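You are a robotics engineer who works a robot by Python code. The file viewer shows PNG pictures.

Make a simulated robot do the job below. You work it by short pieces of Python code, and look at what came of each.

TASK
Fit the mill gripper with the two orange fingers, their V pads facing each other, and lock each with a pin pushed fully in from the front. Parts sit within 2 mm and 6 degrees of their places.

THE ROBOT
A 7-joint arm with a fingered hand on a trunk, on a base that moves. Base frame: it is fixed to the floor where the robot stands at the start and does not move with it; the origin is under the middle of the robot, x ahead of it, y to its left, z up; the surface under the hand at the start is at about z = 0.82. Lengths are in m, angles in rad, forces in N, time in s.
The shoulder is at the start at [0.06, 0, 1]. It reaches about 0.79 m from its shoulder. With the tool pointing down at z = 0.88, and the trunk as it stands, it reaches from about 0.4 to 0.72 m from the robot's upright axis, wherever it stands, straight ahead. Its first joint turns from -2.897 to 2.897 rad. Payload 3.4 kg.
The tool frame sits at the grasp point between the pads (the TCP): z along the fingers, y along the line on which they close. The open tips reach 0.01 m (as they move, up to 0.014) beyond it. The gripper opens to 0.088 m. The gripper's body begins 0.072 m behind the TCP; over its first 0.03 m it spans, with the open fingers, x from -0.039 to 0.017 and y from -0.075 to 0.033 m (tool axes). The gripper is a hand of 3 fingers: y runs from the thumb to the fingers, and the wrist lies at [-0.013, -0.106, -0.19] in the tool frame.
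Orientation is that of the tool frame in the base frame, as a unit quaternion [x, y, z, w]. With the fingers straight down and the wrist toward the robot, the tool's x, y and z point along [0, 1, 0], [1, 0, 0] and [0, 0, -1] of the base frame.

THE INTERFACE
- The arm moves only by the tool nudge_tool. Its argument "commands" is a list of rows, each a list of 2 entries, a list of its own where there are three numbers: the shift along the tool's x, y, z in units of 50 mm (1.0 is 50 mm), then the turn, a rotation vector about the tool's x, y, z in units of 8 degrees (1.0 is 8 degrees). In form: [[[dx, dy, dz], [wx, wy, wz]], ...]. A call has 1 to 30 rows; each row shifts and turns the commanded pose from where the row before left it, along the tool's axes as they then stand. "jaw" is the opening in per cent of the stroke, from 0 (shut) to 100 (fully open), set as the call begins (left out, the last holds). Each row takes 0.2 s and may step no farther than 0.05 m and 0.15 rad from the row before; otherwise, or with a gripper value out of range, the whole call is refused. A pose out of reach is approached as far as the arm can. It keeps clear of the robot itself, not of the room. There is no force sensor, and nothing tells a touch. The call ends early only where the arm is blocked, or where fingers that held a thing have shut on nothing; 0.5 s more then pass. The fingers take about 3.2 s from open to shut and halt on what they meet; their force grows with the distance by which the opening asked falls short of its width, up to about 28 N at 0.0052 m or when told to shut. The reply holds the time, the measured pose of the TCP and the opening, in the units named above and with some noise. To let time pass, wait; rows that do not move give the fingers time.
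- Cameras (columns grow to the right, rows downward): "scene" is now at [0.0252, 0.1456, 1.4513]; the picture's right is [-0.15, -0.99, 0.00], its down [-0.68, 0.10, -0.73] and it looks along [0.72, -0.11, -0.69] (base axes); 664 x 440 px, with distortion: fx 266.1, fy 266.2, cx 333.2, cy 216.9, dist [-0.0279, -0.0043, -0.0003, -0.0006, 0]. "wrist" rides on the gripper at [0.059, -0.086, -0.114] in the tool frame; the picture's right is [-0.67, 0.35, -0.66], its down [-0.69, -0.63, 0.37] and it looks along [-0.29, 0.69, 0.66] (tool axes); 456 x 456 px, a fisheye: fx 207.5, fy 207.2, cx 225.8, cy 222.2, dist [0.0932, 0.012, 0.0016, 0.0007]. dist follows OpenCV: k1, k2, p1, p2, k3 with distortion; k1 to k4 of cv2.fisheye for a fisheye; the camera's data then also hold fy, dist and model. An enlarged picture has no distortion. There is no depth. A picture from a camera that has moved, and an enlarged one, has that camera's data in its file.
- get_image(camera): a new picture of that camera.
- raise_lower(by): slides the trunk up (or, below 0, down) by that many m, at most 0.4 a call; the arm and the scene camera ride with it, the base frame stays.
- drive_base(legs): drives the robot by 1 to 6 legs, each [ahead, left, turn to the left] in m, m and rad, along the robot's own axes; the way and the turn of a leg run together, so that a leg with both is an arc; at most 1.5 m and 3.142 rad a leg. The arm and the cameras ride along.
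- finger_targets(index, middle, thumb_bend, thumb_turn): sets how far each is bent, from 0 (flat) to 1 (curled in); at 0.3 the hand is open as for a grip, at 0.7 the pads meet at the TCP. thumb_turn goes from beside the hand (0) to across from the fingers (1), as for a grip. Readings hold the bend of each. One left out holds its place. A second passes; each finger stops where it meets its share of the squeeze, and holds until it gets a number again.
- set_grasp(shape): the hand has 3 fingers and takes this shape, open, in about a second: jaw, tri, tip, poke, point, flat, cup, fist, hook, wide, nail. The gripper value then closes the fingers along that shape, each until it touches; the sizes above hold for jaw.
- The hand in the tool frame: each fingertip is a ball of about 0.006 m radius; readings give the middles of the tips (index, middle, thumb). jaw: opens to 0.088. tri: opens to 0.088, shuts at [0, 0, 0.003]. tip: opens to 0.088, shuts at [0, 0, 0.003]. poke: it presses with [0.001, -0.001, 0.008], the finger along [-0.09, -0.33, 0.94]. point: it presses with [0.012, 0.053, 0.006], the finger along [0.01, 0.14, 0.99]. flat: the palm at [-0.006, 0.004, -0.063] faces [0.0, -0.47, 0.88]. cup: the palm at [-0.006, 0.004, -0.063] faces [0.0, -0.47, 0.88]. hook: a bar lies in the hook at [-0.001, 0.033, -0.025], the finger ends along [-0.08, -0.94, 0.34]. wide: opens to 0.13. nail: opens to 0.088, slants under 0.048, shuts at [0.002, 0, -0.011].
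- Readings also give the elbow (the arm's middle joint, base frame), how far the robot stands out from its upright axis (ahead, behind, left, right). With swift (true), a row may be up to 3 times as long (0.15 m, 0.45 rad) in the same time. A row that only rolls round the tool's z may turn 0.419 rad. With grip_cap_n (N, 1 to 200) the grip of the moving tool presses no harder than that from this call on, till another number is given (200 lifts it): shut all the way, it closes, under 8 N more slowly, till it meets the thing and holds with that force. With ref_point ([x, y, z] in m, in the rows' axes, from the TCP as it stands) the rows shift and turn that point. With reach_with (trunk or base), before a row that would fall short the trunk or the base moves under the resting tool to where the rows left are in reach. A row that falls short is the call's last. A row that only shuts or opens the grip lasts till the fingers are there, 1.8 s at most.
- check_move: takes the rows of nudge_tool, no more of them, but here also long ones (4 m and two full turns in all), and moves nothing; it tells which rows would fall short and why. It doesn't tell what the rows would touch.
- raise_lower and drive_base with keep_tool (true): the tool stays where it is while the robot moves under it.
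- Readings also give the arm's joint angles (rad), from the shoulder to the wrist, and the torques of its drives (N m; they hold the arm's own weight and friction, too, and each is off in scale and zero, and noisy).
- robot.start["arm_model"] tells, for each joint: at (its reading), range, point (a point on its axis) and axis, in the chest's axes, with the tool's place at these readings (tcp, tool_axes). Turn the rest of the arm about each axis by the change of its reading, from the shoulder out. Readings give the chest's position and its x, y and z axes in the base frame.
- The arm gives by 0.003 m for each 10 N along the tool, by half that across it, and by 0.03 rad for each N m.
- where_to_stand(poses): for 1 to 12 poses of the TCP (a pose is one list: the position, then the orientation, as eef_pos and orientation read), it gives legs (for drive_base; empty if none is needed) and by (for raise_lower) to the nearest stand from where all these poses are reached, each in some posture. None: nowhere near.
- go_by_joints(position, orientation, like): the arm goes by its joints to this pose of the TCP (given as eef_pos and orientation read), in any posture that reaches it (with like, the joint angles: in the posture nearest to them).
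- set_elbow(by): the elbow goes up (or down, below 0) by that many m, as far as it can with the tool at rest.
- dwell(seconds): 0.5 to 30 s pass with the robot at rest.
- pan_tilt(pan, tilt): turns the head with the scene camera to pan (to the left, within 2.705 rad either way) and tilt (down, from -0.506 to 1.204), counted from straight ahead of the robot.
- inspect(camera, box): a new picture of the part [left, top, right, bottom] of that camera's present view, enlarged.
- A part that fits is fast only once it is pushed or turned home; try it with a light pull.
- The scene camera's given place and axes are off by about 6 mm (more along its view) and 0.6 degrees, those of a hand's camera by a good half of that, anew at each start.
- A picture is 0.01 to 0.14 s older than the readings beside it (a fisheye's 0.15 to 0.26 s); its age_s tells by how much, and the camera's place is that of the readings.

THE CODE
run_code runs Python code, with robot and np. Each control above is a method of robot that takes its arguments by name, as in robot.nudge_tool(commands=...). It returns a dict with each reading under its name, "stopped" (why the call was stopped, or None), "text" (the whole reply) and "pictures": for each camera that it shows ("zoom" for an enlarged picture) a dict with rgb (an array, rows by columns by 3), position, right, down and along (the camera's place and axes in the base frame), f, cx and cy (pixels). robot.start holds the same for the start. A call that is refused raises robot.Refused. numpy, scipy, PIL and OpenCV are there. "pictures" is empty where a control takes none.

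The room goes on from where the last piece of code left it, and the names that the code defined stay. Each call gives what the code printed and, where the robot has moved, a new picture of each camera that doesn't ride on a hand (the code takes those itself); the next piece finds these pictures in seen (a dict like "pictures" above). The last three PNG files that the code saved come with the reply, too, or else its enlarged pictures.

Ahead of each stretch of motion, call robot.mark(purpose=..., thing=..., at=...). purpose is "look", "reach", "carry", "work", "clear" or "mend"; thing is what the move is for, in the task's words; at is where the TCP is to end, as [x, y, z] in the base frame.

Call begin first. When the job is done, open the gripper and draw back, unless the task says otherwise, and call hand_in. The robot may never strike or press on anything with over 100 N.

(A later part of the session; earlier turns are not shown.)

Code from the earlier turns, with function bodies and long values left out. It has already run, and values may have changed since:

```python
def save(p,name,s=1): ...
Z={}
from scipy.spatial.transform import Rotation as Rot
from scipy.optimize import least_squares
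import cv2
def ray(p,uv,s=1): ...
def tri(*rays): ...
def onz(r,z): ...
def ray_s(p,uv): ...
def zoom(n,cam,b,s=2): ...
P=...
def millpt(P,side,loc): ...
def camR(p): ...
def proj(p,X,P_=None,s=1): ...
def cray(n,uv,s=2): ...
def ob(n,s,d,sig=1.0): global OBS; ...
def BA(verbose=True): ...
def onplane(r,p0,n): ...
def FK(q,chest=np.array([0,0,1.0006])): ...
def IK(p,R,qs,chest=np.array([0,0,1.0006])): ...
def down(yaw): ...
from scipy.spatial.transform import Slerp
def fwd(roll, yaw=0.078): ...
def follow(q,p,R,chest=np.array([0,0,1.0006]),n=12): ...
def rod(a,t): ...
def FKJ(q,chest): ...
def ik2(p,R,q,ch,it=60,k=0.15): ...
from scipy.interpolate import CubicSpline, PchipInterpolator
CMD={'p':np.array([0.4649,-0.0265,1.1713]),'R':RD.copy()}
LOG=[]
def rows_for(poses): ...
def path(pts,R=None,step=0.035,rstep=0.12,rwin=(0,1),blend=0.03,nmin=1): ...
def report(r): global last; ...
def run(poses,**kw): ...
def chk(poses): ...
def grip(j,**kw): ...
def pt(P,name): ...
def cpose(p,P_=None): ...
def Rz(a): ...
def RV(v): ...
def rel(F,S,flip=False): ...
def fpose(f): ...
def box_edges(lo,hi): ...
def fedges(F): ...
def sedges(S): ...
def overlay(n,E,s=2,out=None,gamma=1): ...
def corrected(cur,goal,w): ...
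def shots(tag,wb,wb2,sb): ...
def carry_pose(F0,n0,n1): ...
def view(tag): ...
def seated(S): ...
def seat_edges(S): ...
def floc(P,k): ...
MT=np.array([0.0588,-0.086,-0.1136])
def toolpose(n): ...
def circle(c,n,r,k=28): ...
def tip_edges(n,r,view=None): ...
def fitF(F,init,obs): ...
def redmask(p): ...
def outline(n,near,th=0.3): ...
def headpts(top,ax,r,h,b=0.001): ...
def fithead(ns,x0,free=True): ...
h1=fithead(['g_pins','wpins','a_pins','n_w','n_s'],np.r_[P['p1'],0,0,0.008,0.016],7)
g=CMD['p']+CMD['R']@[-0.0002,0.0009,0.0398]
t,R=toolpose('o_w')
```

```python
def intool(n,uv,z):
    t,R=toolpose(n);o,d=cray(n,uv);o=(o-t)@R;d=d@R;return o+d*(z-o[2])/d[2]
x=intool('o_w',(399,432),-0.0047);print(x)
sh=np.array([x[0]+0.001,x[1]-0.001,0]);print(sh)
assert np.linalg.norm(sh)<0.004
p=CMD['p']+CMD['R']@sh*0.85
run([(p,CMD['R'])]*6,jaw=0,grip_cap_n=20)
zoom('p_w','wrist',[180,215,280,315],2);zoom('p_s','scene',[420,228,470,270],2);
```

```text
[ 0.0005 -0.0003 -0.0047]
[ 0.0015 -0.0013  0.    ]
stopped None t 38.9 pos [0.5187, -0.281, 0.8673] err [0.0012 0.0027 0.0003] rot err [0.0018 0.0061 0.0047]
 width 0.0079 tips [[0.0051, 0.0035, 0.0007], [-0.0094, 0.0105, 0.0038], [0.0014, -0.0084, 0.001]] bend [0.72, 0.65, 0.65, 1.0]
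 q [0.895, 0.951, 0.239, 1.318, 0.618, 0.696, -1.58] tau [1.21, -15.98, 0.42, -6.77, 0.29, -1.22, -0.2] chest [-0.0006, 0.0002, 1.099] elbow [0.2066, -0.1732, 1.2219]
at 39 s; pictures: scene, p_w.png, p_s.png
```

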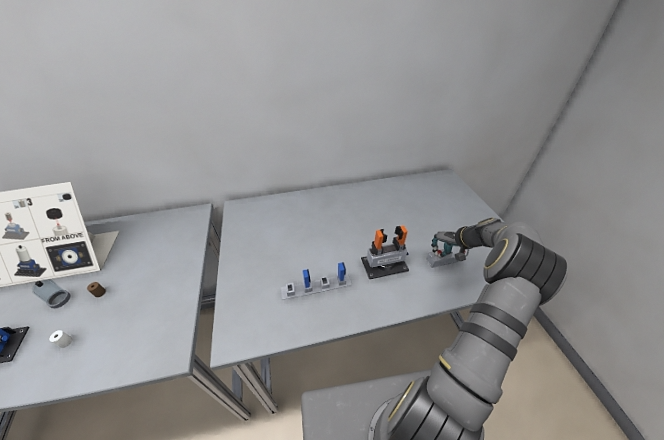

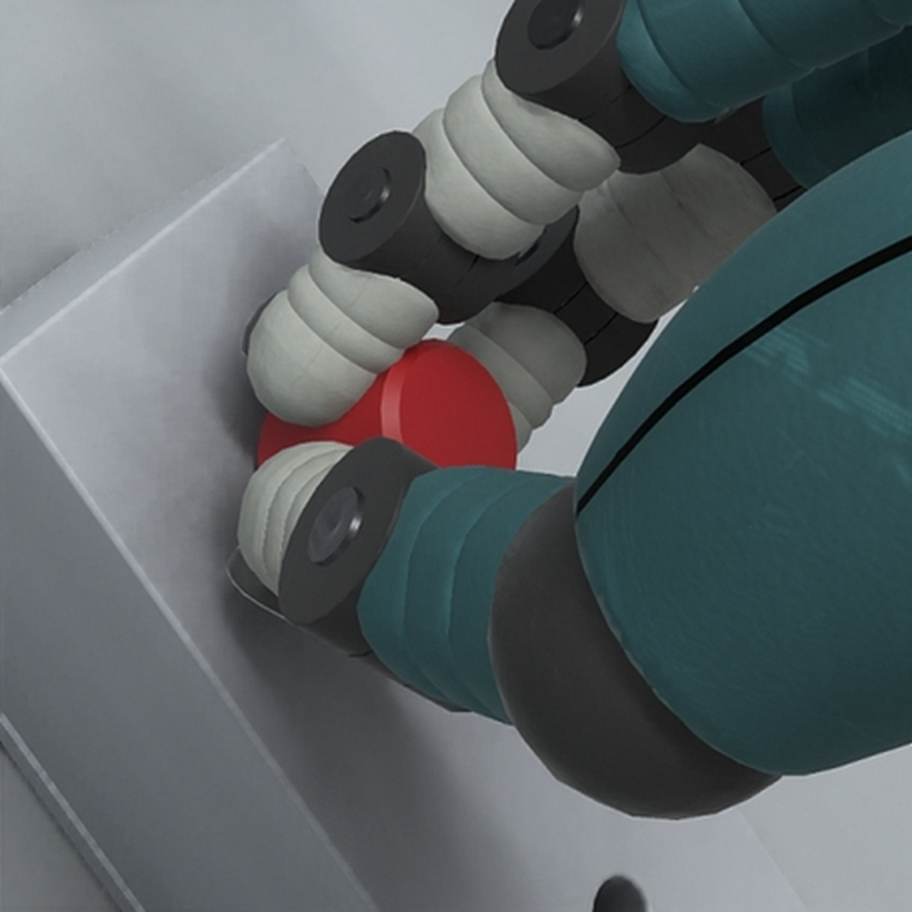

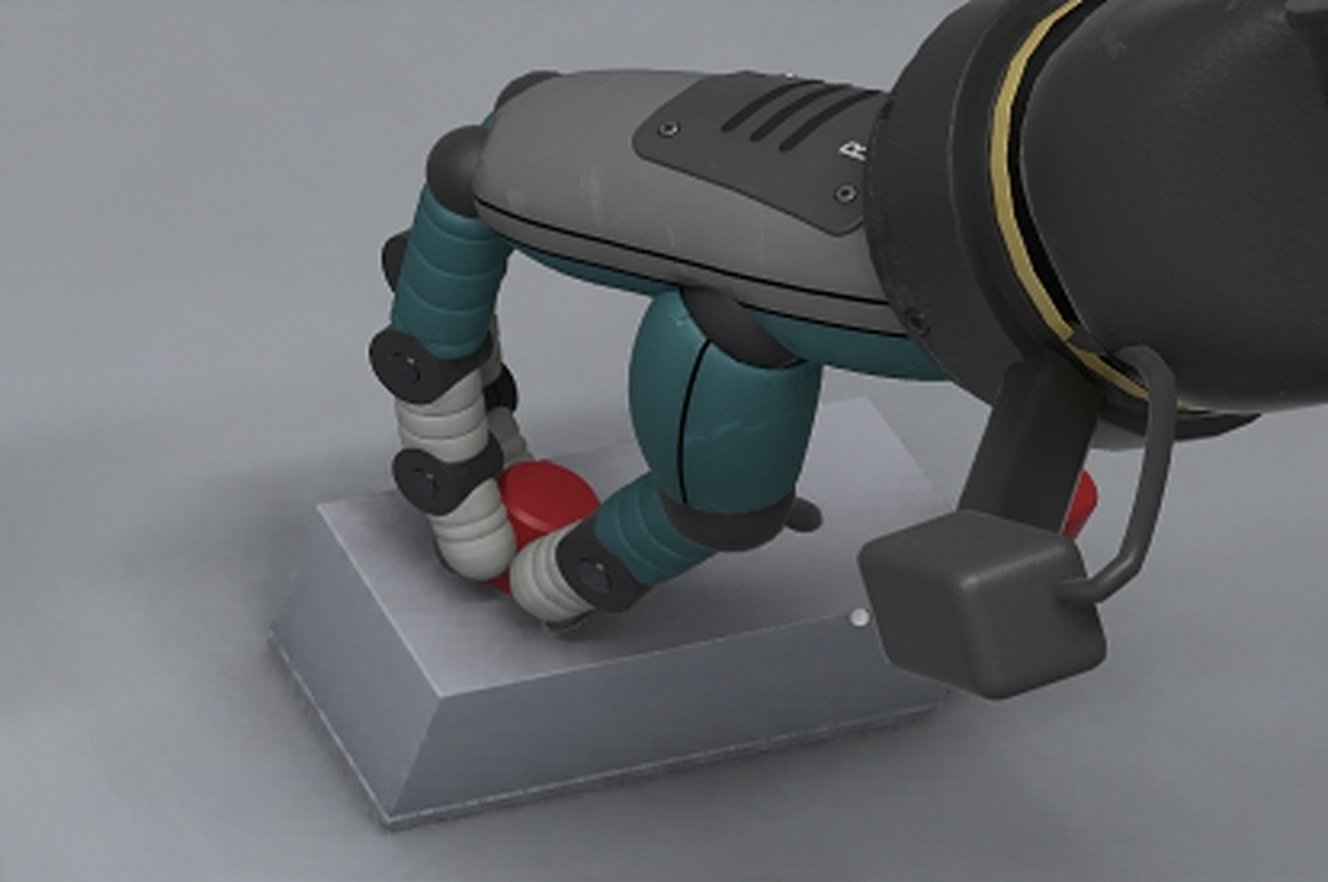

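```python
robot.mark(purpose='mend',thing='first pin, grip anew',at=CMD['p'].tolist())
grip(24)
zoom('q_w','wrist',[180,215,280,315],2);zoom('q_s','scene',[420,228,470,270],2);
```

```text
stopped None t 40.4 pos [0.5186, -0.2839, 0.867] err [ 0.0011 -0.0002 -0.    ] rot err [-0.0026  0.0067  0.0063]
 width 0.0192 tips [[0.0052, 0.017, 0.004], [-0.0081, 0.0159, 0.0027], [0.0005, -0.0173, 0.0023]] bend [0.6, 0.6, 0.62, 1.0]
 q [0.894, 0.953, 0.237, 1.311, 0.616, 0.698, -1.578] tau [0.01, -14.05, 1.51, -4.54, 0.24, 0.04, 0.03] chest [-0.0005, 0.0001, 1.0998] elbow [0.2102, -0.1725, 1.221]
at 40 s; pictures: scene, q_w.png, q_s.png
```

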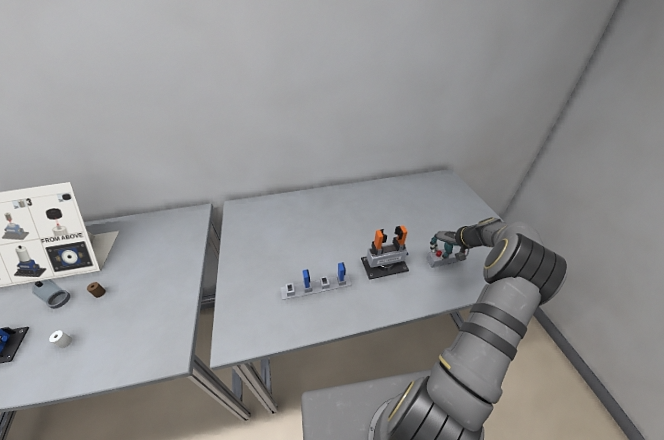

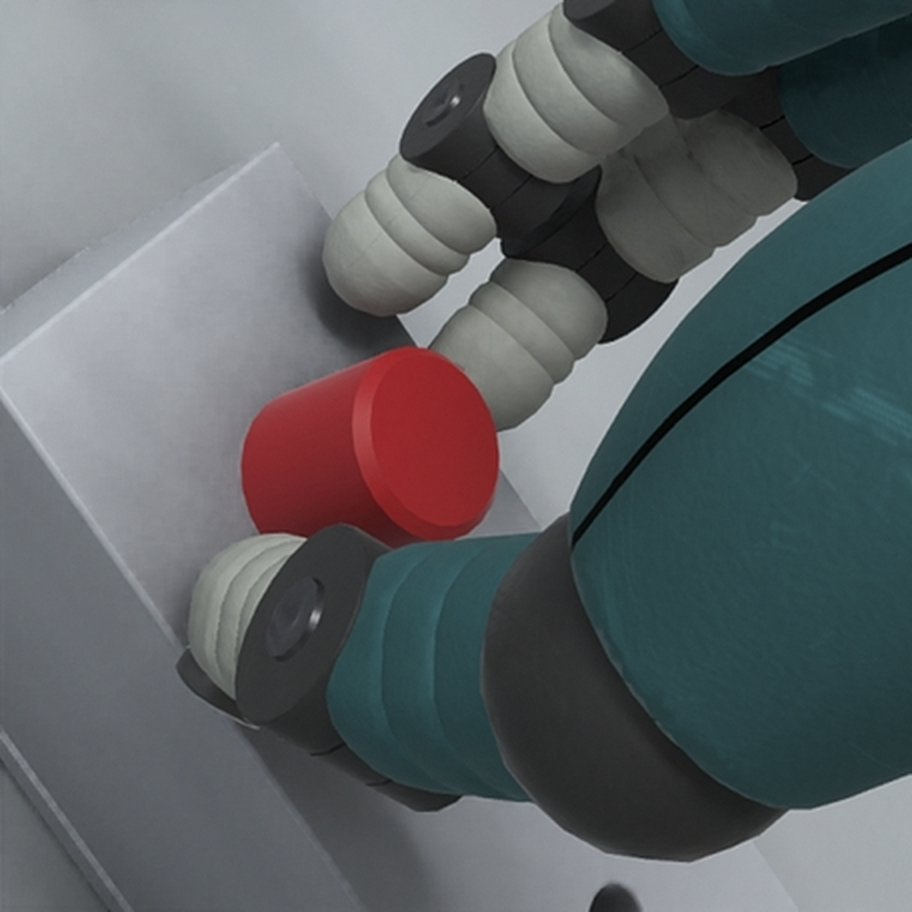

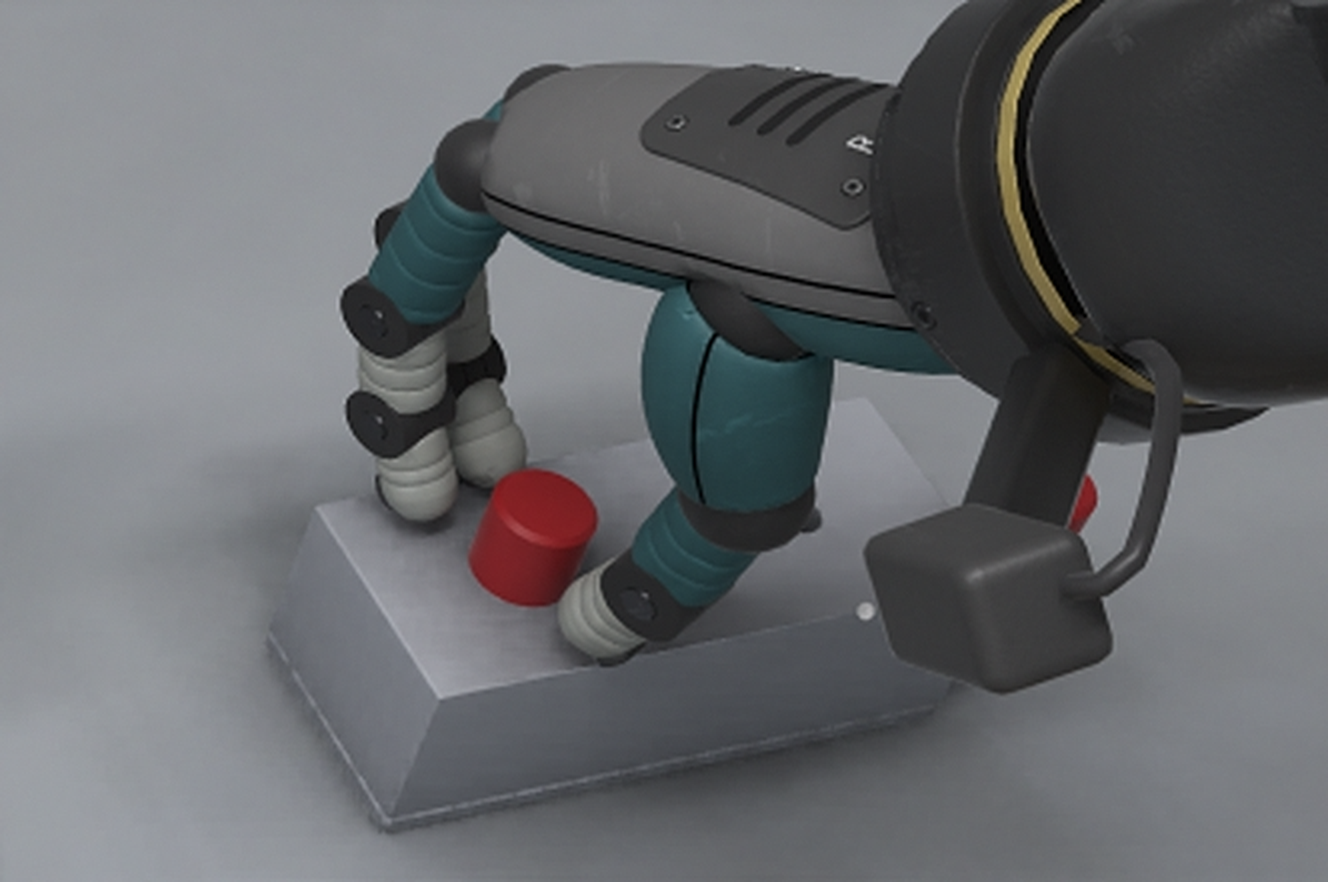

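```python
for tag,L in dict(o=[((399,432),(545,504)),((391,247),(414,460)),((499,345),(484,424))],p=[((456,426),(550,495)),((307,366),(478,546))],q=[((434,440),(549,504)),((383,258),(419,486))]).items():
    view(tag)
ob('o_w',2,{'blk.bl':(251,143)});ob('q_w',2,{'blk.bl':(276,141)});ob('p_w',2,{'blk.bl':(284,137)})
ob('o_w',2,{'p1':(399,432)})
for tag,L in dict(o=[((399,432),(545,504)),((391,247),(414,460)),((499,345),(484,424))],p=[((456,426),(550,495)),((307,366),(478,546))],q=[((434,440),(549,504)),((383,258),(419,486))]).items():
    t,R=toolpose(tag+'_w')
    for a,b in L:
        x,e=tri(cray(tag+'_w',a),cray(tag+'_s',b));print(tag,(x-t)@R,e,x)
    print(intool(tag+'_w',L[0][0],-0.0047))
overlay('p_w',tip_edges('p_w',LOG[-2][1]));overlay('p_s',tip_edges('p_w',LOG[-2][1],'p_s'))
print(LOG[-2][1]['text'])
```

```text
o [ 0.0017 -0.002  -0.0071] [0.0001, 0.0001] [ 0.518  -0.2844  0.8741]
o [0.0054 0.0193 0.0021] [0.0001, 0.0001] [ 0.5367 -0.2735  0.8648]
o [-0.008   0.0182  0.    ] [0.0001, 0.0001] [ 0.5403 -0.2864  0.8669]
[ 0.0005 -0.0003 -0.0047]
p [-0.0016  0.0007 -0.0086] [0.0003, 0.0003] [ 0.5181 -0.2844  0.8766]
p [0.0071 0.0036 0.0023] [0.0001, 0.0001] [ 0.5177 -0.2753  0.8656]
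[-0.0042  0.0041 -0.0047]
q [-0.0001 -0.0019 -0.008 ] [0.0008, 0.0008] [ 0.5182 -0.2852  0.8751]
q [0.0071 0.0156 0.0011] [0.0012, 0.0012] [ 0.5321 -0.2724  0.8659]
[-0.0028  0.0015 -0.0047]
clock: 38.9
eef_pos: [0.5187, -0.281, 0.8673]
orientation: [0.572, 0.821, -0.001, -0.003]
gripper_width: 0.0079
shape: jaw
bend: [0.72, 0.65, 0.65, 1.0]
fingertips: [[0.0051, 0.0035, 0.0007], [-0.0094, 0.0105, 0.0038], [0.0014, -0.0084, 0.001]]
joint angles: [0.895, 0.951, 0.239, 1.318, 0.618, 0.696, -1.58]
joint torques: [1.21, -15.98, 0.42, -6.77, 0.29, -1.22, -0.2]
elbow: [0.2066, -0.1732, 1.2219]
joints allow a turn about the tool's z of: [2.793, -0.698]
trunk travel left (down, up): [-0.573, 0.017]
robot x, y, heading: [-0.002, -0.0015, 0.002]
stands out: [0.565, 0.245, 0.238, 0.381]
chest position: [-0.0006, 0.0002, 1.099]
chest axes: [[1.0, 0.0001, 0.0007], [-0.0001, 1.0, -0.0004], [-0.0007, 0.0004, 1.0]]
head pan, tilt: [-0.152, 0.757]
at 40 s; pictures: p_w_o.png, p_s_o.png
```

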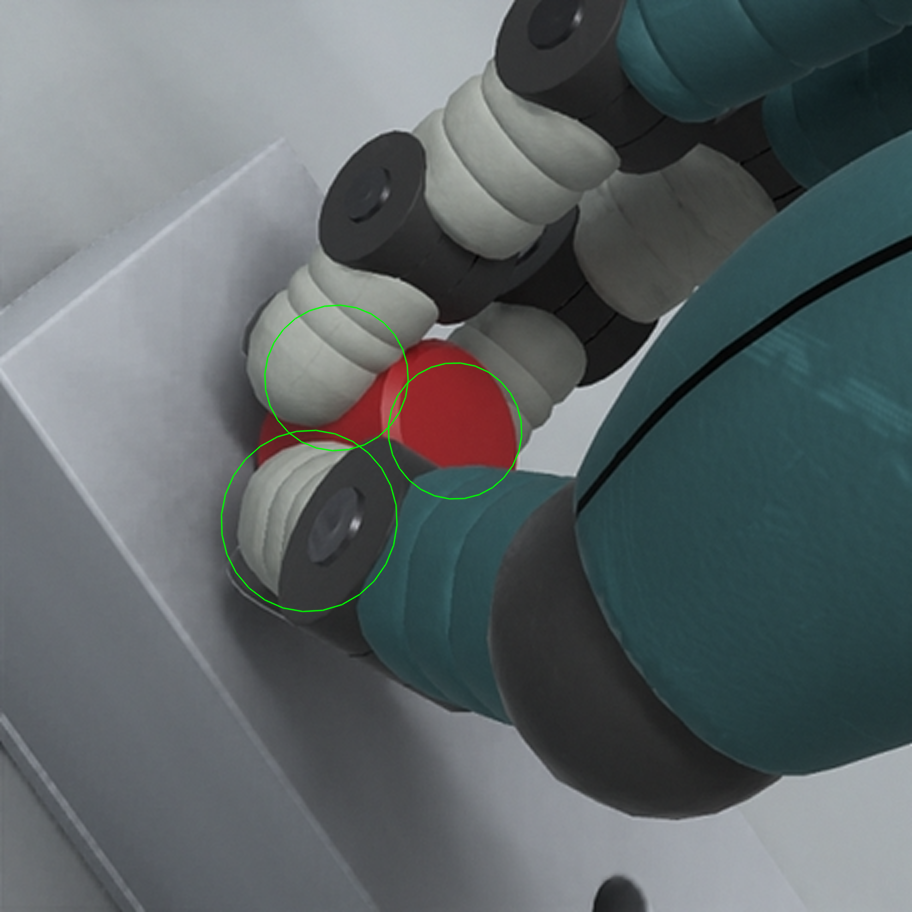

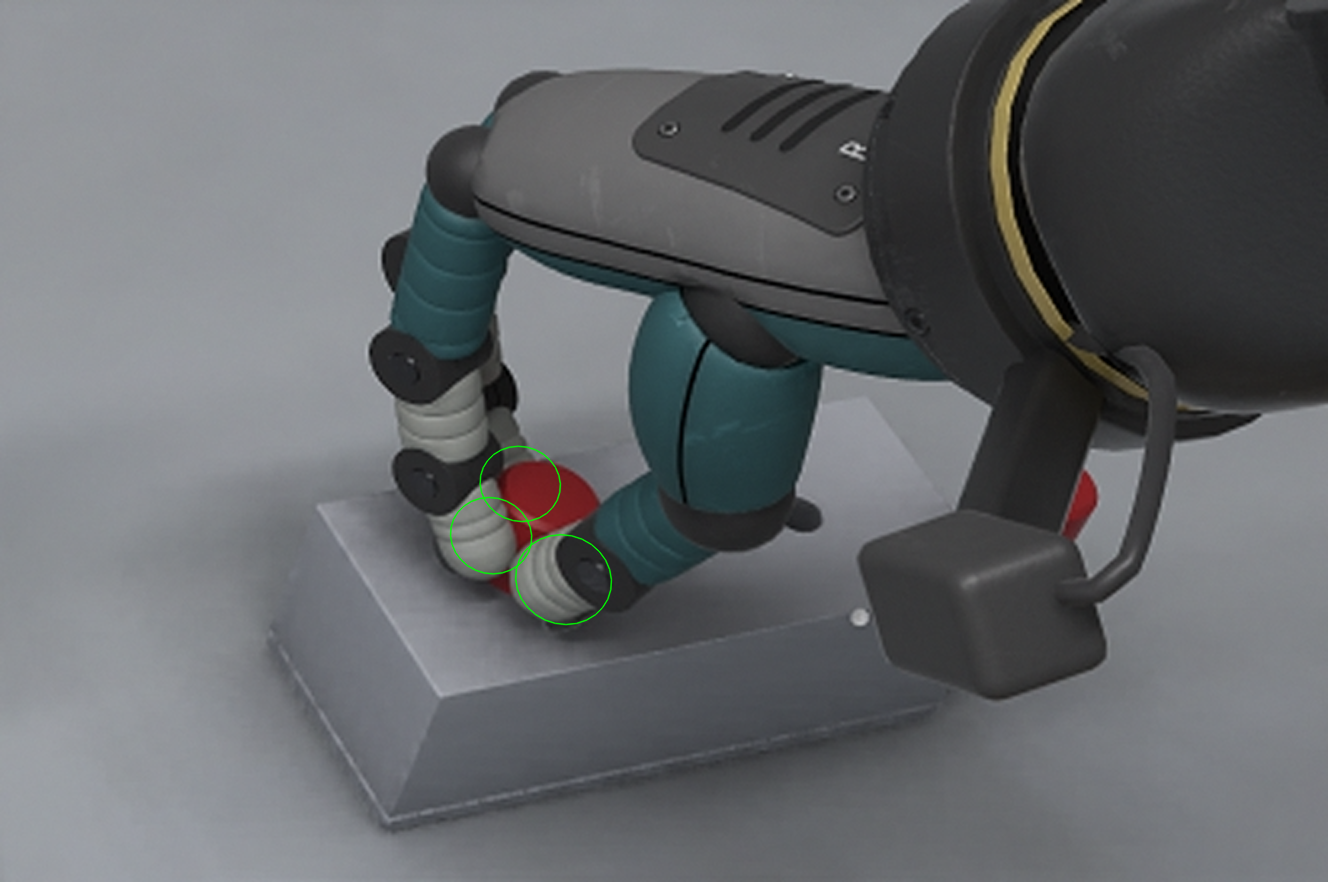

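```python
p=CMD['p']+CMD['R']@[-0.0012,-0.0003,0]
run([(p,CMD['R'])]*6,jaw=8,grip_cap_n=16)
zoom('r_w','wrist',[180,215,280,315],2);zoom('r_s','scene',[420,228,470,270],2);
```

```text
stopped None t 42.2 pos [0.5186, -0.2843, 0.8666] err [ 0.001   0.0007 -0.0004] rot err [-0.0026  0.0067  0.0063]
 width 0.0099 tips [[0.005, 0.0098, 0.0028], [-0.0095, 0.0105, 0.0027], [0.0004, -0.01, 0.0025]] bend [0.67, 0.66, 0.66, 1.0]
 q [0.895, 0.956, 0.237, 1.309, 0.616, 0.7, -1.58] tau [-0.23, -14.63, 1.95, -5.53, 0.43, -0.2, 0.01] chest [-0.0007, 0.0002, 1.0998] elbow [0.2128, -0.1762, 1.222]
at 42 s; pictures: scene, r_w.png, r_s.png
```

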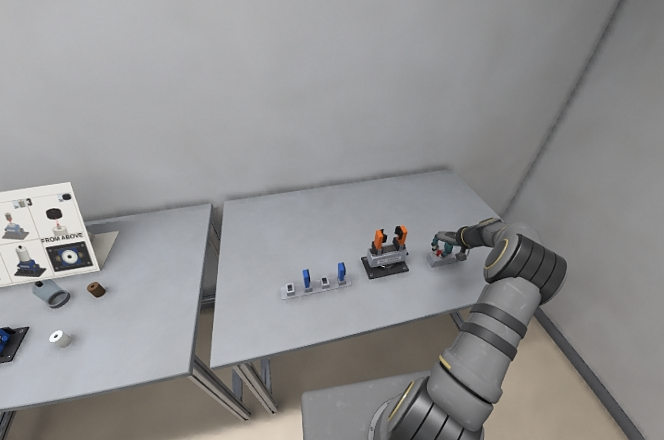

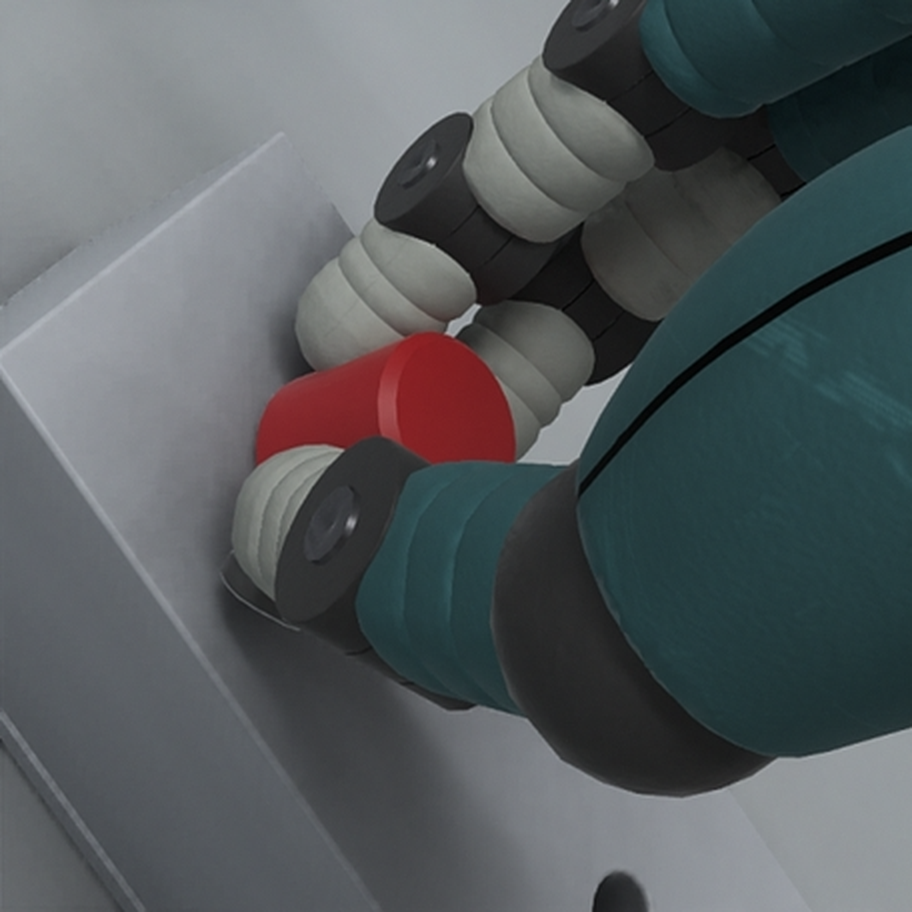

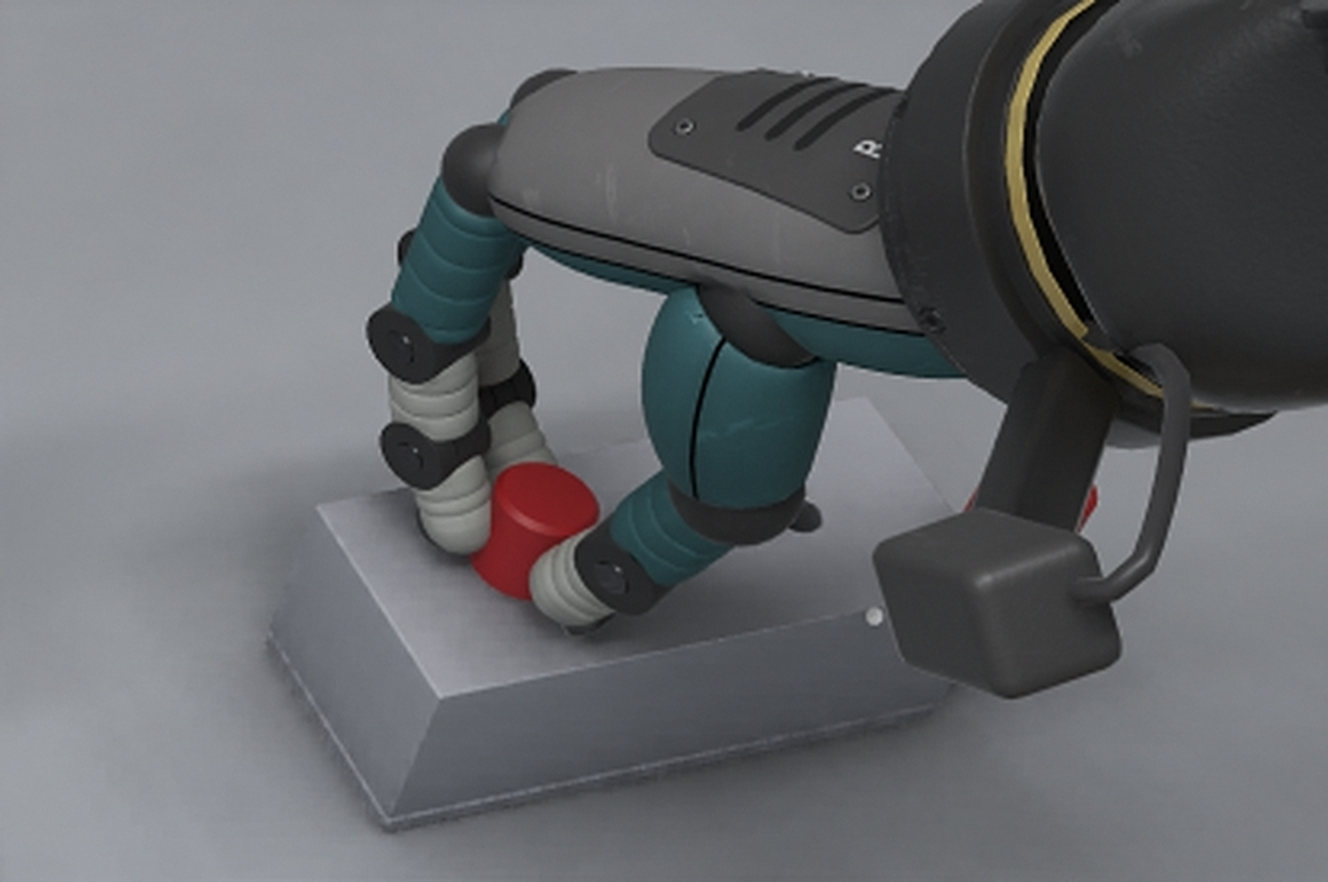

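```python
robot.mark(purpose='carry',thing='first pin to the left socket hole',at=(pt(P,'L.h')+Rz(P['mill'][3])@[-0.05,0,0]).tolist())
p=CMD['p']+CMD['R']@[-0.0003,0.0008,0];R=CMD['R']
run([(p+[0,0,z],R) for z in (0.004,0.012,0.022,0.034,0.048,0.062,0.07)])
zoom('s_w','wrist',[170,215,270,315],2);zoom('s_s','scene',[425,218,475,262],2);
```

```text
stopped None t 44.1 pos [0.5187, -0.2851, 0.9383] err [ 0.0003 -0.0001  0.0013] rot err [-0.0026  0.0067  0.0063]
 width 0.01 tips [[0.005, 0.0098, 0.0028], [-0.0095, 0.0105, 0.0027], [0.0004, -0.01, 0.0025]] bend [0.68, 0.66, 0.66, 1.0]
 q [0.878, 0.805, 0.213, 1.314, 0.583, 0.813, -1.468] tau [0.1, -13.89, 1.04, -5.17, 0.24, 0.07, 0.07] chest [-0.0006, 0.0002, 1.0998] elbow [0.1999, -0.1585, 1.2583]
at 44 s; pictures: scene, s_w.png, s_s.png
```

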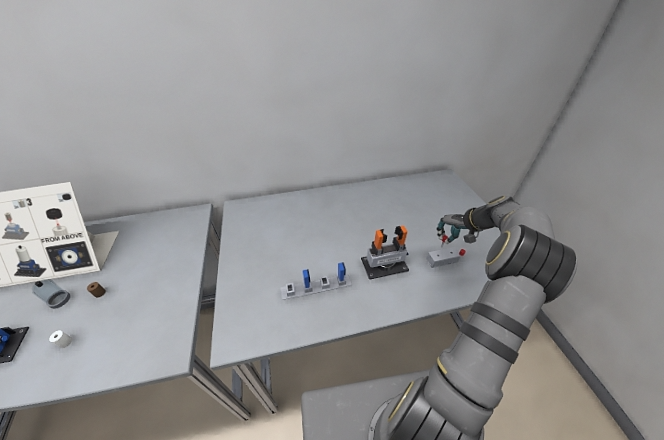

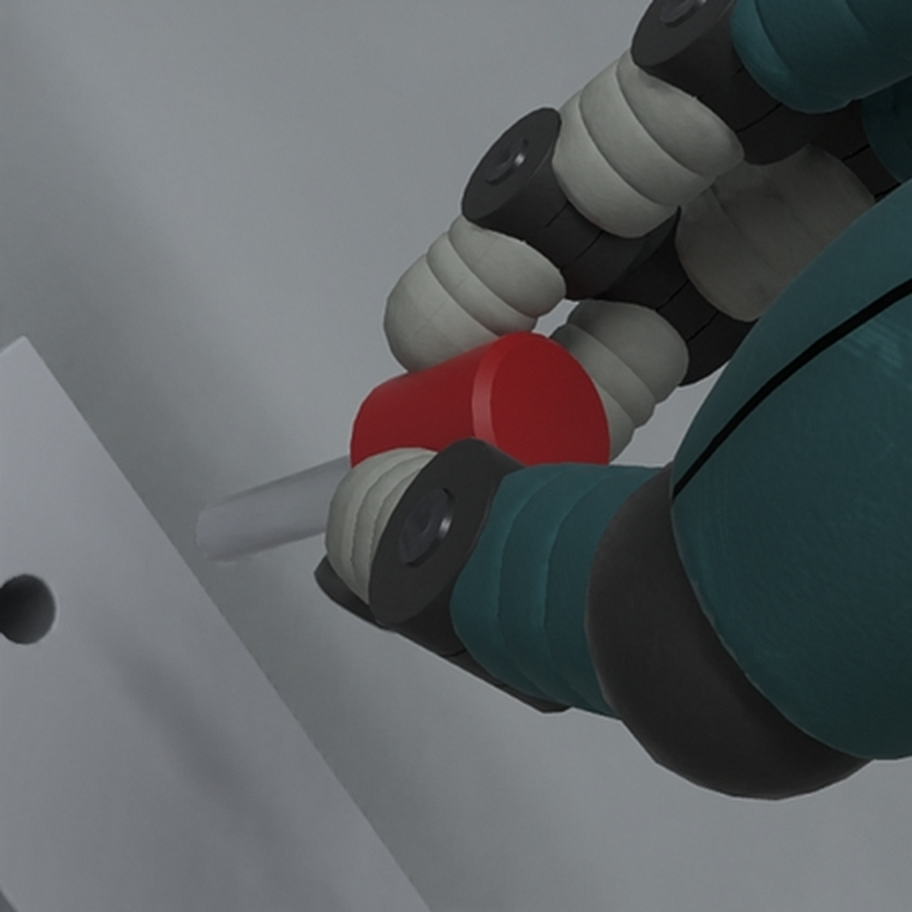

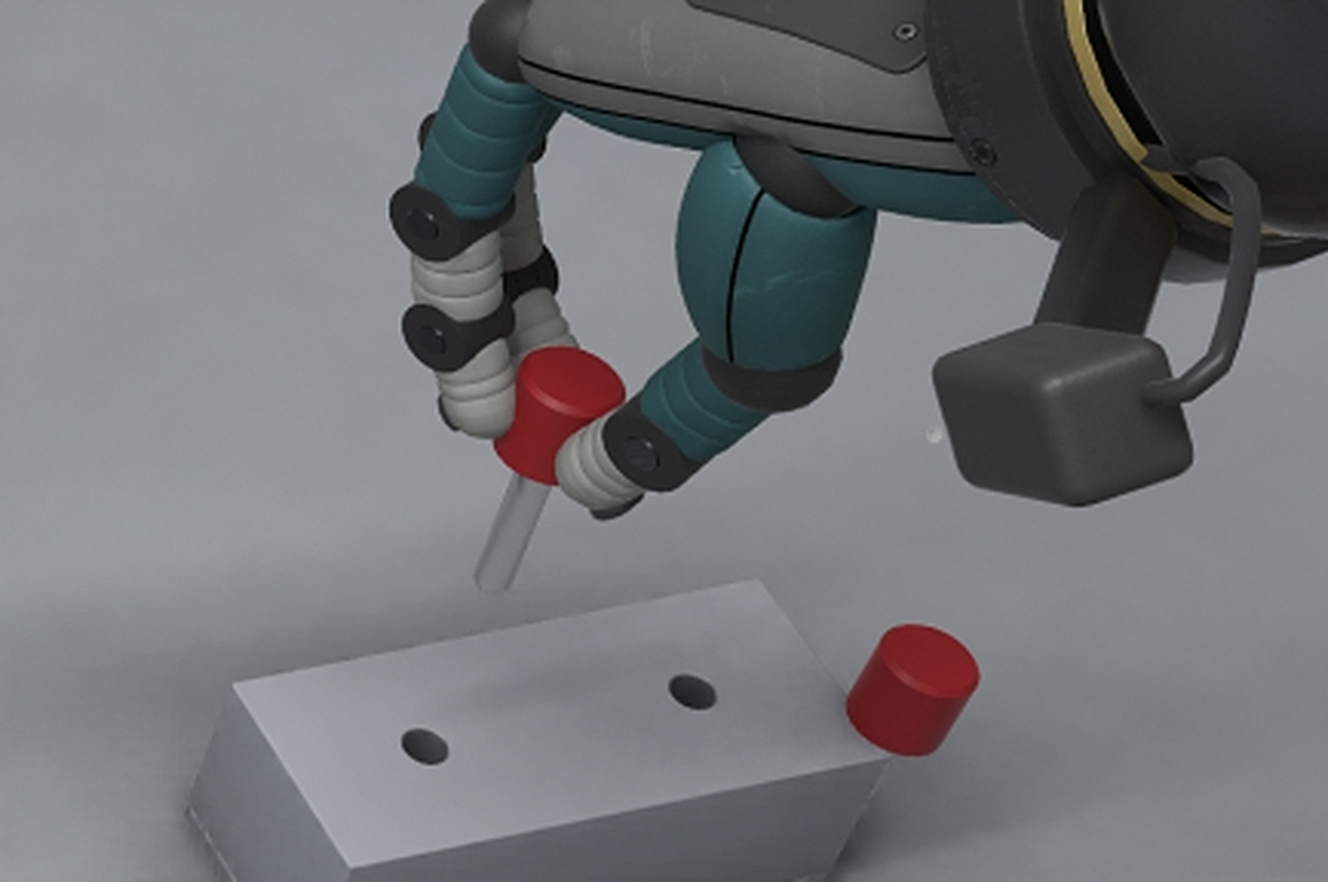

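```python
Rm=Rz(P['mill'][3]);ch=np.array(last['chest position']);qn=np.array(last['joint angles'])
print(intool('s_w',(548,418),-0.0055),intool('s_w',(222,533),0.042))
RI=fwd(np.radians(100),P['mill'][3])
pre=pt(P,'L.h')-RI@[-0.003,0.003,0.044+0.022]
qi,e,_=ik2(pre,RI,np.array([1.2,.9,.4,2.2,-1.6,-1.15,-1.6]),ch);print(pre,qi,e)
def sim(qa,qb,n=12):
    for a in np.linspace(0,1,n):
        p,R,J,_=FKJ(qa+(qb-qa)*a,ch);print(round(a,2),'tcp',p.round(3),'tip',(p+R@[0,0,.045]).round(3),'cam',(p+R@MT).round(3),'wrist',J[5].round(2),'z',R[:,2].round(2))
sim(qn,qi)
ps=path([[0.48,-0.22,0.97],pre],RI,blend=0.1,rstep=0.145);chk(ps)
```

```text
[-0.0033  0.0039 -0.0055] [-0.0024  0.003   0.042 ]
[ 0.4498 -0.0833  0.9155] [ 1.1803  0.8949  0.3891  2.181  -1.6986 -1.1775 -1.5741] 2.86142526117097e-13
0.0 tcp [ 0.519 -0.285  0.938] tip [ 0.519 -0.285  0.893] cam [ 0.419 -0.259  1.052] wrist [ 0.43 -0.33  1.13] z [-0. -0. -1.]
0.09 tcp [ 0.492 -0.321  0.9  ] tip [ 0.489 -0.33   0.857] cam [ 0.4   -0.273  1.014] wrist [ 0.41 -0.33  1.1 ] z [-0.08 -0.21 -0.97]
0.18 tcp [ 0.471 -0.352  0.876] tip [ 0.466 -0.371  0.835] cam [ 0.38  -0.288  0.982] wrist [ 0.4  -0.32  1.08] z [-0.1  -0.41 -0.9 ]
0.27 tcp [ 0.459 -0.376  0.861] tip [ 0.456 -0.403  0.825] cam [ 0.362 -0.302  0.956] wrist [ 0.39 -0.32  1.06] z [-0.07 -0.59 -0.81]
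0.36 tcp [ 0.457 -0.388  0.853] tip [ 0.458 -0.421  0.822] cam [ 0.349 -0.313  0.934] wrist [ 0.37 -0.31  1.04] z [ 0.03 -0.72 -0.69]
0.45 tcp [ 0.464 -0.386  0.85 ] tip [ 0.472 -0.422  0.824] cam [ 0.342 -0.32   0.917] wrist [ 0.36 -0.29  1.02] z [ 0.18 -0.79 -0.58]
0.55 tcp [ 0.477 -0.367  0.85 ] tip [ 0.494 -0.403  0.828] cam [ 0.34  -0.32   0.902] wrist [ 0.35 -0.28  1.  ] z [ 0.37 -0.79 -0.48]
0.64 tcp [ 0.49  -0.332  0.853] tip [ 0.516 -0.364  0.835] cam [ 0.342 -0.312  0.89 ] wrist [ 0.33 -0.27  0.99] z [ 0.57 -0.72 -0.39]
0.73 tcp [ 0.498 -0.281  0.859] tip [ 0.532 -0.307  0.845] cam [ 0.346 -0.294  0.88 ] wrist [ 0.32 -0.25  0.97] z [ 0.75 -0.58 -0.31]
0.82 tcp [ 0.496 -0.218  0.87 ] tip [ 0.537 -0.235  0.86 ] cam [ 0.35  -0.266  0.873] wrist [ 0.3  -0.24  0.96] z [ 0.9  -0.38 -0.22]
0.91 tcp [ 0.481 -0.15   0.889] tip [ 0.525 -0.157  0.883] cam [ 0.35 -0.23  0.87] wrist [ 0.28 -0.22  0.95] z [ 0.98 -0.15 -0.12]
1.0 tcp [ 0.45  -0.083  0.916] tip [ 0.495 -0.08   0.916] cam [ 0.344 -0.187  0.873] wrist [ 0.27 -0.2   0.95] z [ 1.    0.08 -0.  ]
16 would fall short: row 16 (row 16: joint 2, 7 at its end (1 is at the shoulder); short by 0.006 m and 0.052 rad; another posture of the arm reaches the last pose; with reach_with the robot looks for a place from which the rows are in reach)
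fingertips at the last pose, as now bent (base frame): [[0.452, -0.074, 0.91], [0.452, -0.071, 0.923], [0.453, -0.093, 0.918]]
at 44 s; pictures: scene
```

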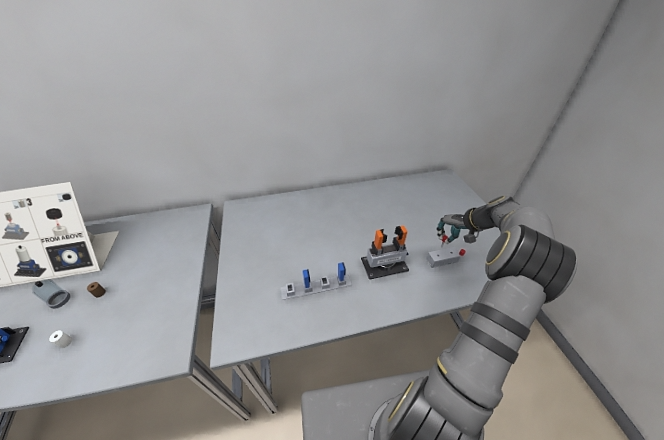

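```python
def design(qa,qb,ch,n=24,pts=((0,0,.046),(0,0.035,-0.02)),zmin=0.895):
    A=np.linspace(0,1,n+1);B=np.c_[np.sin(np.pi*A),np.sin(2*np.pi*A),np.sin(3*np.pi*A)]
    def Q(c): return qa+np.outer(A,qb-qa)+B@c.reshape(3,7)
    def res(c):
        q=Q(c);T=[FKJ(x,ch) for x in q];p=np.array([t[0] for t in T]);R=np.array([t[1] for t in T])
        r=[np.diff(p,axis=0).ravel()*8,np.diff(R,axis=0).ravel()*0.7,np.diff(q,axis=0).ravel()*0.9]
        for x in pts:
            X=p+R@np.array(x);r.append(20*np.maximum(0,zmin+0.03*np.sin(np.pi*A)-X[:,2]))
            r.append(20*np.maximum(0,np.minimum.reduce([X[:,0]-0.497+0.04*np.sin(np.pi*A),X[:,1]+0.23,1.01-X[:,2]])))
        r.append(20*np.maximum(0,0.872-(p+R@MT)[:,2]));r.append(3*np.maximum(0,q[:,3]-2.35))
        return np.concatenate(r)
    return Q(least_squares(res,np.zeros(21),max_nfev=15).x)
def to_poses(q,ch,pe,Re,step=0.04,rstep=0.14):
    T=[FKJ(x,ch) for x in q];A=np.linspace(0,1,len(q))
    d0=CMD['p']-T[0][0];d1=pe-T[-1][0];w0=cv2.Rodrigues(CMD['R']@T[0][1].T)[0].ravel();w1=cv2.Rodrigues(Re@T[-1][1].T)[0].ravel()
    p=np.array([t[0]+d0*(1-a)+d1*a for t,a in zip(T,A)]);R=Rot.from_matrix(np.array([RV(w0*(1-a)+w1*a)@t[1] for t,a in zip(T,A)]))
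    s=np.r_[0,np.cumsum(np.maximum(np.linalg.norm(np.diff(p,axis=0),axis=1)/step,(R[:-1].inv()*R[1:]).magnitude()/rstep))]
    for n in range(2,60):
        v=np.minimum(1,np.minimum(np.arange(1,n+1),np.arange(n,0,-1))/2.5)
        if v.sum()>=s[-1]: break
    u=np.minimum(np.cumsum(v)/v.sum(),1)*s[-1];cs=CubicSpline(s,p);sl=Slerp(s,R)
    return [(cs(a),sl(a).as_matrix()) for a in u]
qq=design(qn,qi,ch)
for q in qq[::2]:
    p,R,J,_=FKJ(q,ch);print(q.round(2),'tcp',p.round(3),'tip',(p+R@[0,0,.045]).round(3),'cam',(p+R@MT).round(3),'el',J[3].round(2))
ps=to_poses(qq,ch,pre,RI);chk(ps)
for a in (1.2,-1.2):
    print(robot.check_move(commands=rows_for(ps)+[[[0,0,1.2],[0,0,0]],[[0,0,0],(np.array([0,.6,.8])*a/np.radians(8)).tolist()]])['text'])
```

```text
[ 0.88  0.8   0.21  1.31  0.58  0.81 -1.47] tcp [ 0.519 -0.285  0.938] tip [ 0.519 -0.285  0.893] cam [ 0.419 -0.259  1.052] el [ 0.2  -0.16  1.26]
[ 0.91  0.69  0.29  1.47  0.43  0.65 -1.46] tcp [ 0.511 -0.283  0.947] tip [ 0.511 -0.291  0.903] cam [ 0.41  -0.242  1.056] el [ 0.19 -0.14  1.28]
[ 0.94  0.59  0.37  1.62  0.27  0.48 -1.45] tcp [ 0.505 -0.281  0.955] tip [ 0.505 -0.297  0.913] cam [ 0.399 -0.227  1.054] el [ 0.17 -0.13  1.3 ]
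[ 0.98  0.52  0.45  1.76  0.1   0.3  -1.44] tcp [ 0.5   -0.28   0.958] tip [ 0.503 -0.303  0.919] cam [ 0.388 -0.217  1.043] el [ 0.16 -0.12  1.31]
[ 1.02  0.48  0.5   1.9  -0.09  0.1  -1.42] tcp [ 0.495 -0.281  0.957] tip [ 0.502 -0.31   0.923] cam [ 0.374 -0.215  1.025] el [ 0.15 -0.12  1.32]
[ 1.08  0.46  0.52  2.03 -0.29 -0.12 -1.4 ] tcp [ 0.488 -0.282  0.953] tip [ 0.5   -0.315  0.925] cam [ 0.356 -0.22   1.004] el [ 0.14 -0.12  1.32]
[ 1.14  0.46  0.52  2.16 -0.52 -0.34 -1.38] tcp [ 0.476 -0.279  0.948] tip [ 0.495 -0.313  0.925] cam [ 0.334 -0.23   0.982] el [ 0.14 -0.12  1.32]
[ 1.19  0.47  0.48  2.26 -0.76 -0.56 -1.37] tcp [ 0.46  -0.266  0.943] tip [ 0.486 -0.298  0.924] cam [ 0.31  -0.238  0.963] el [ 0.13 -0.13  1.32]
[ 1.24  0.49  0.43  2.33 -1.   -0.75 -1.38] tcp [ 0.445 -0.242  0.936] tip [ 0.477 -0.269  0.921] cam [ 0.291 -0.24   0.946] el [ 0.12 -0.14  1.31]
[ 1.26  0.55  0.38  2.35 -1.22 -0.9  -1.41] tcp [ 0.435 -0.208  0.931] tip [ 0.473 -0.229  0.918] cam [ 0.284 -0.236  0.929] el [ 0.12 -0.15  1.31]
[ 1.25  0.63  0.36  2.33 -1.41 -1.02 -1.45] tcp [ 0.435 -0.169  0.926] tip [ 0.477 -0.182  0.917] cam [ 0.292 -0.226  0.912] el [ 0.13 -0.17  1.29]
[ 1.22  0.75  0.37  2.27 -1.56 -1.11 -1.51] tcp [ 0.442 -0.127  0.921] tip [ 0.486 -0.132  0.915] cam [ 0.315 -0.21   0.893] el [ 0.14 -0.19  1.27]
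[ 1.18  0.89  0.39  2.18 -1.7  -1.18 -1.57] tcp [ 0.45  -0.083  0.916] tip [ 0.495 -0.08   0.916] cam [ 0.344 -0.187  0.873] el [ 0.16 -0.2   1.24]
19 every row is in reach
fingertips at the last pose, as now bent (base frame): [[0.452, -0.074, 0.909], [0.452, -0.071, 0.923], [0.453, -0.093, 0.918]]
every row is in reach
fingertips at the last pose, as now bent (base frame): [[0.512, -0.067, 0.918], [0.52, -0.075, 0.925], [0.509, -0.085, 0.908]]
every row is in reach
fingertips at the last pose, as now bent (base frame): [[0.518, -0.076, 0.908], [0.51, -0.065, 0.91], [0.509, -0.082, 0.925]]
at 44 s; pictures: scene
```

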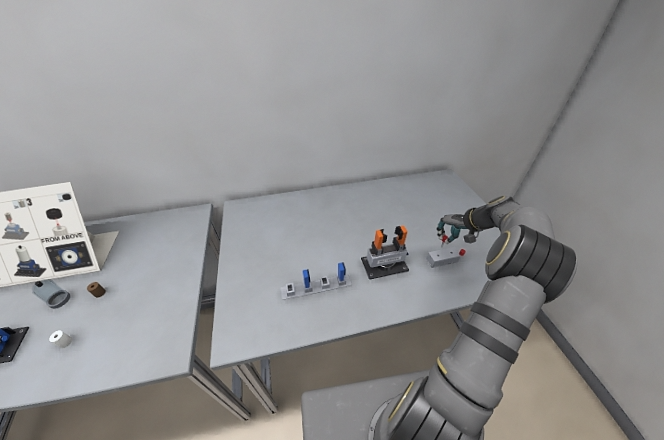

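```python
run(ps)
shots('t',[130,200,280,350],[165,235,240,310],[358,232,406,276])
```

```text
stopped None t 49.5 pos [0.4497, -0.0828, 0.9157] err [-0.0001  0.0005  0.0002] rot err [-0.0011 -0.0014  0.0014]
 width 0.0105 tips [[0.0047, 0.0093, 0.0027], [-0.0091, 0.0107, 0.0017], [0.0004, -0.01, 0.0025]] bend [0.68, 0.66, 0.66, 1.0]
 q [1.513, 1.061, 0.696, 2.18, -1.939, -0.906, -1.491] tau [-0.45, -8.43, 3.73, -0.82, 0.11, -0.66, 0.03] chest [-0.001, 0.0002, 1.0999] elbow [0.0966, -0.2388, 1.2017]
cam [ 0.0598 -0.0869 -0.1127]
at 50 s; pictures: scene, t_w.png, t_w2.png, t_s.png
```

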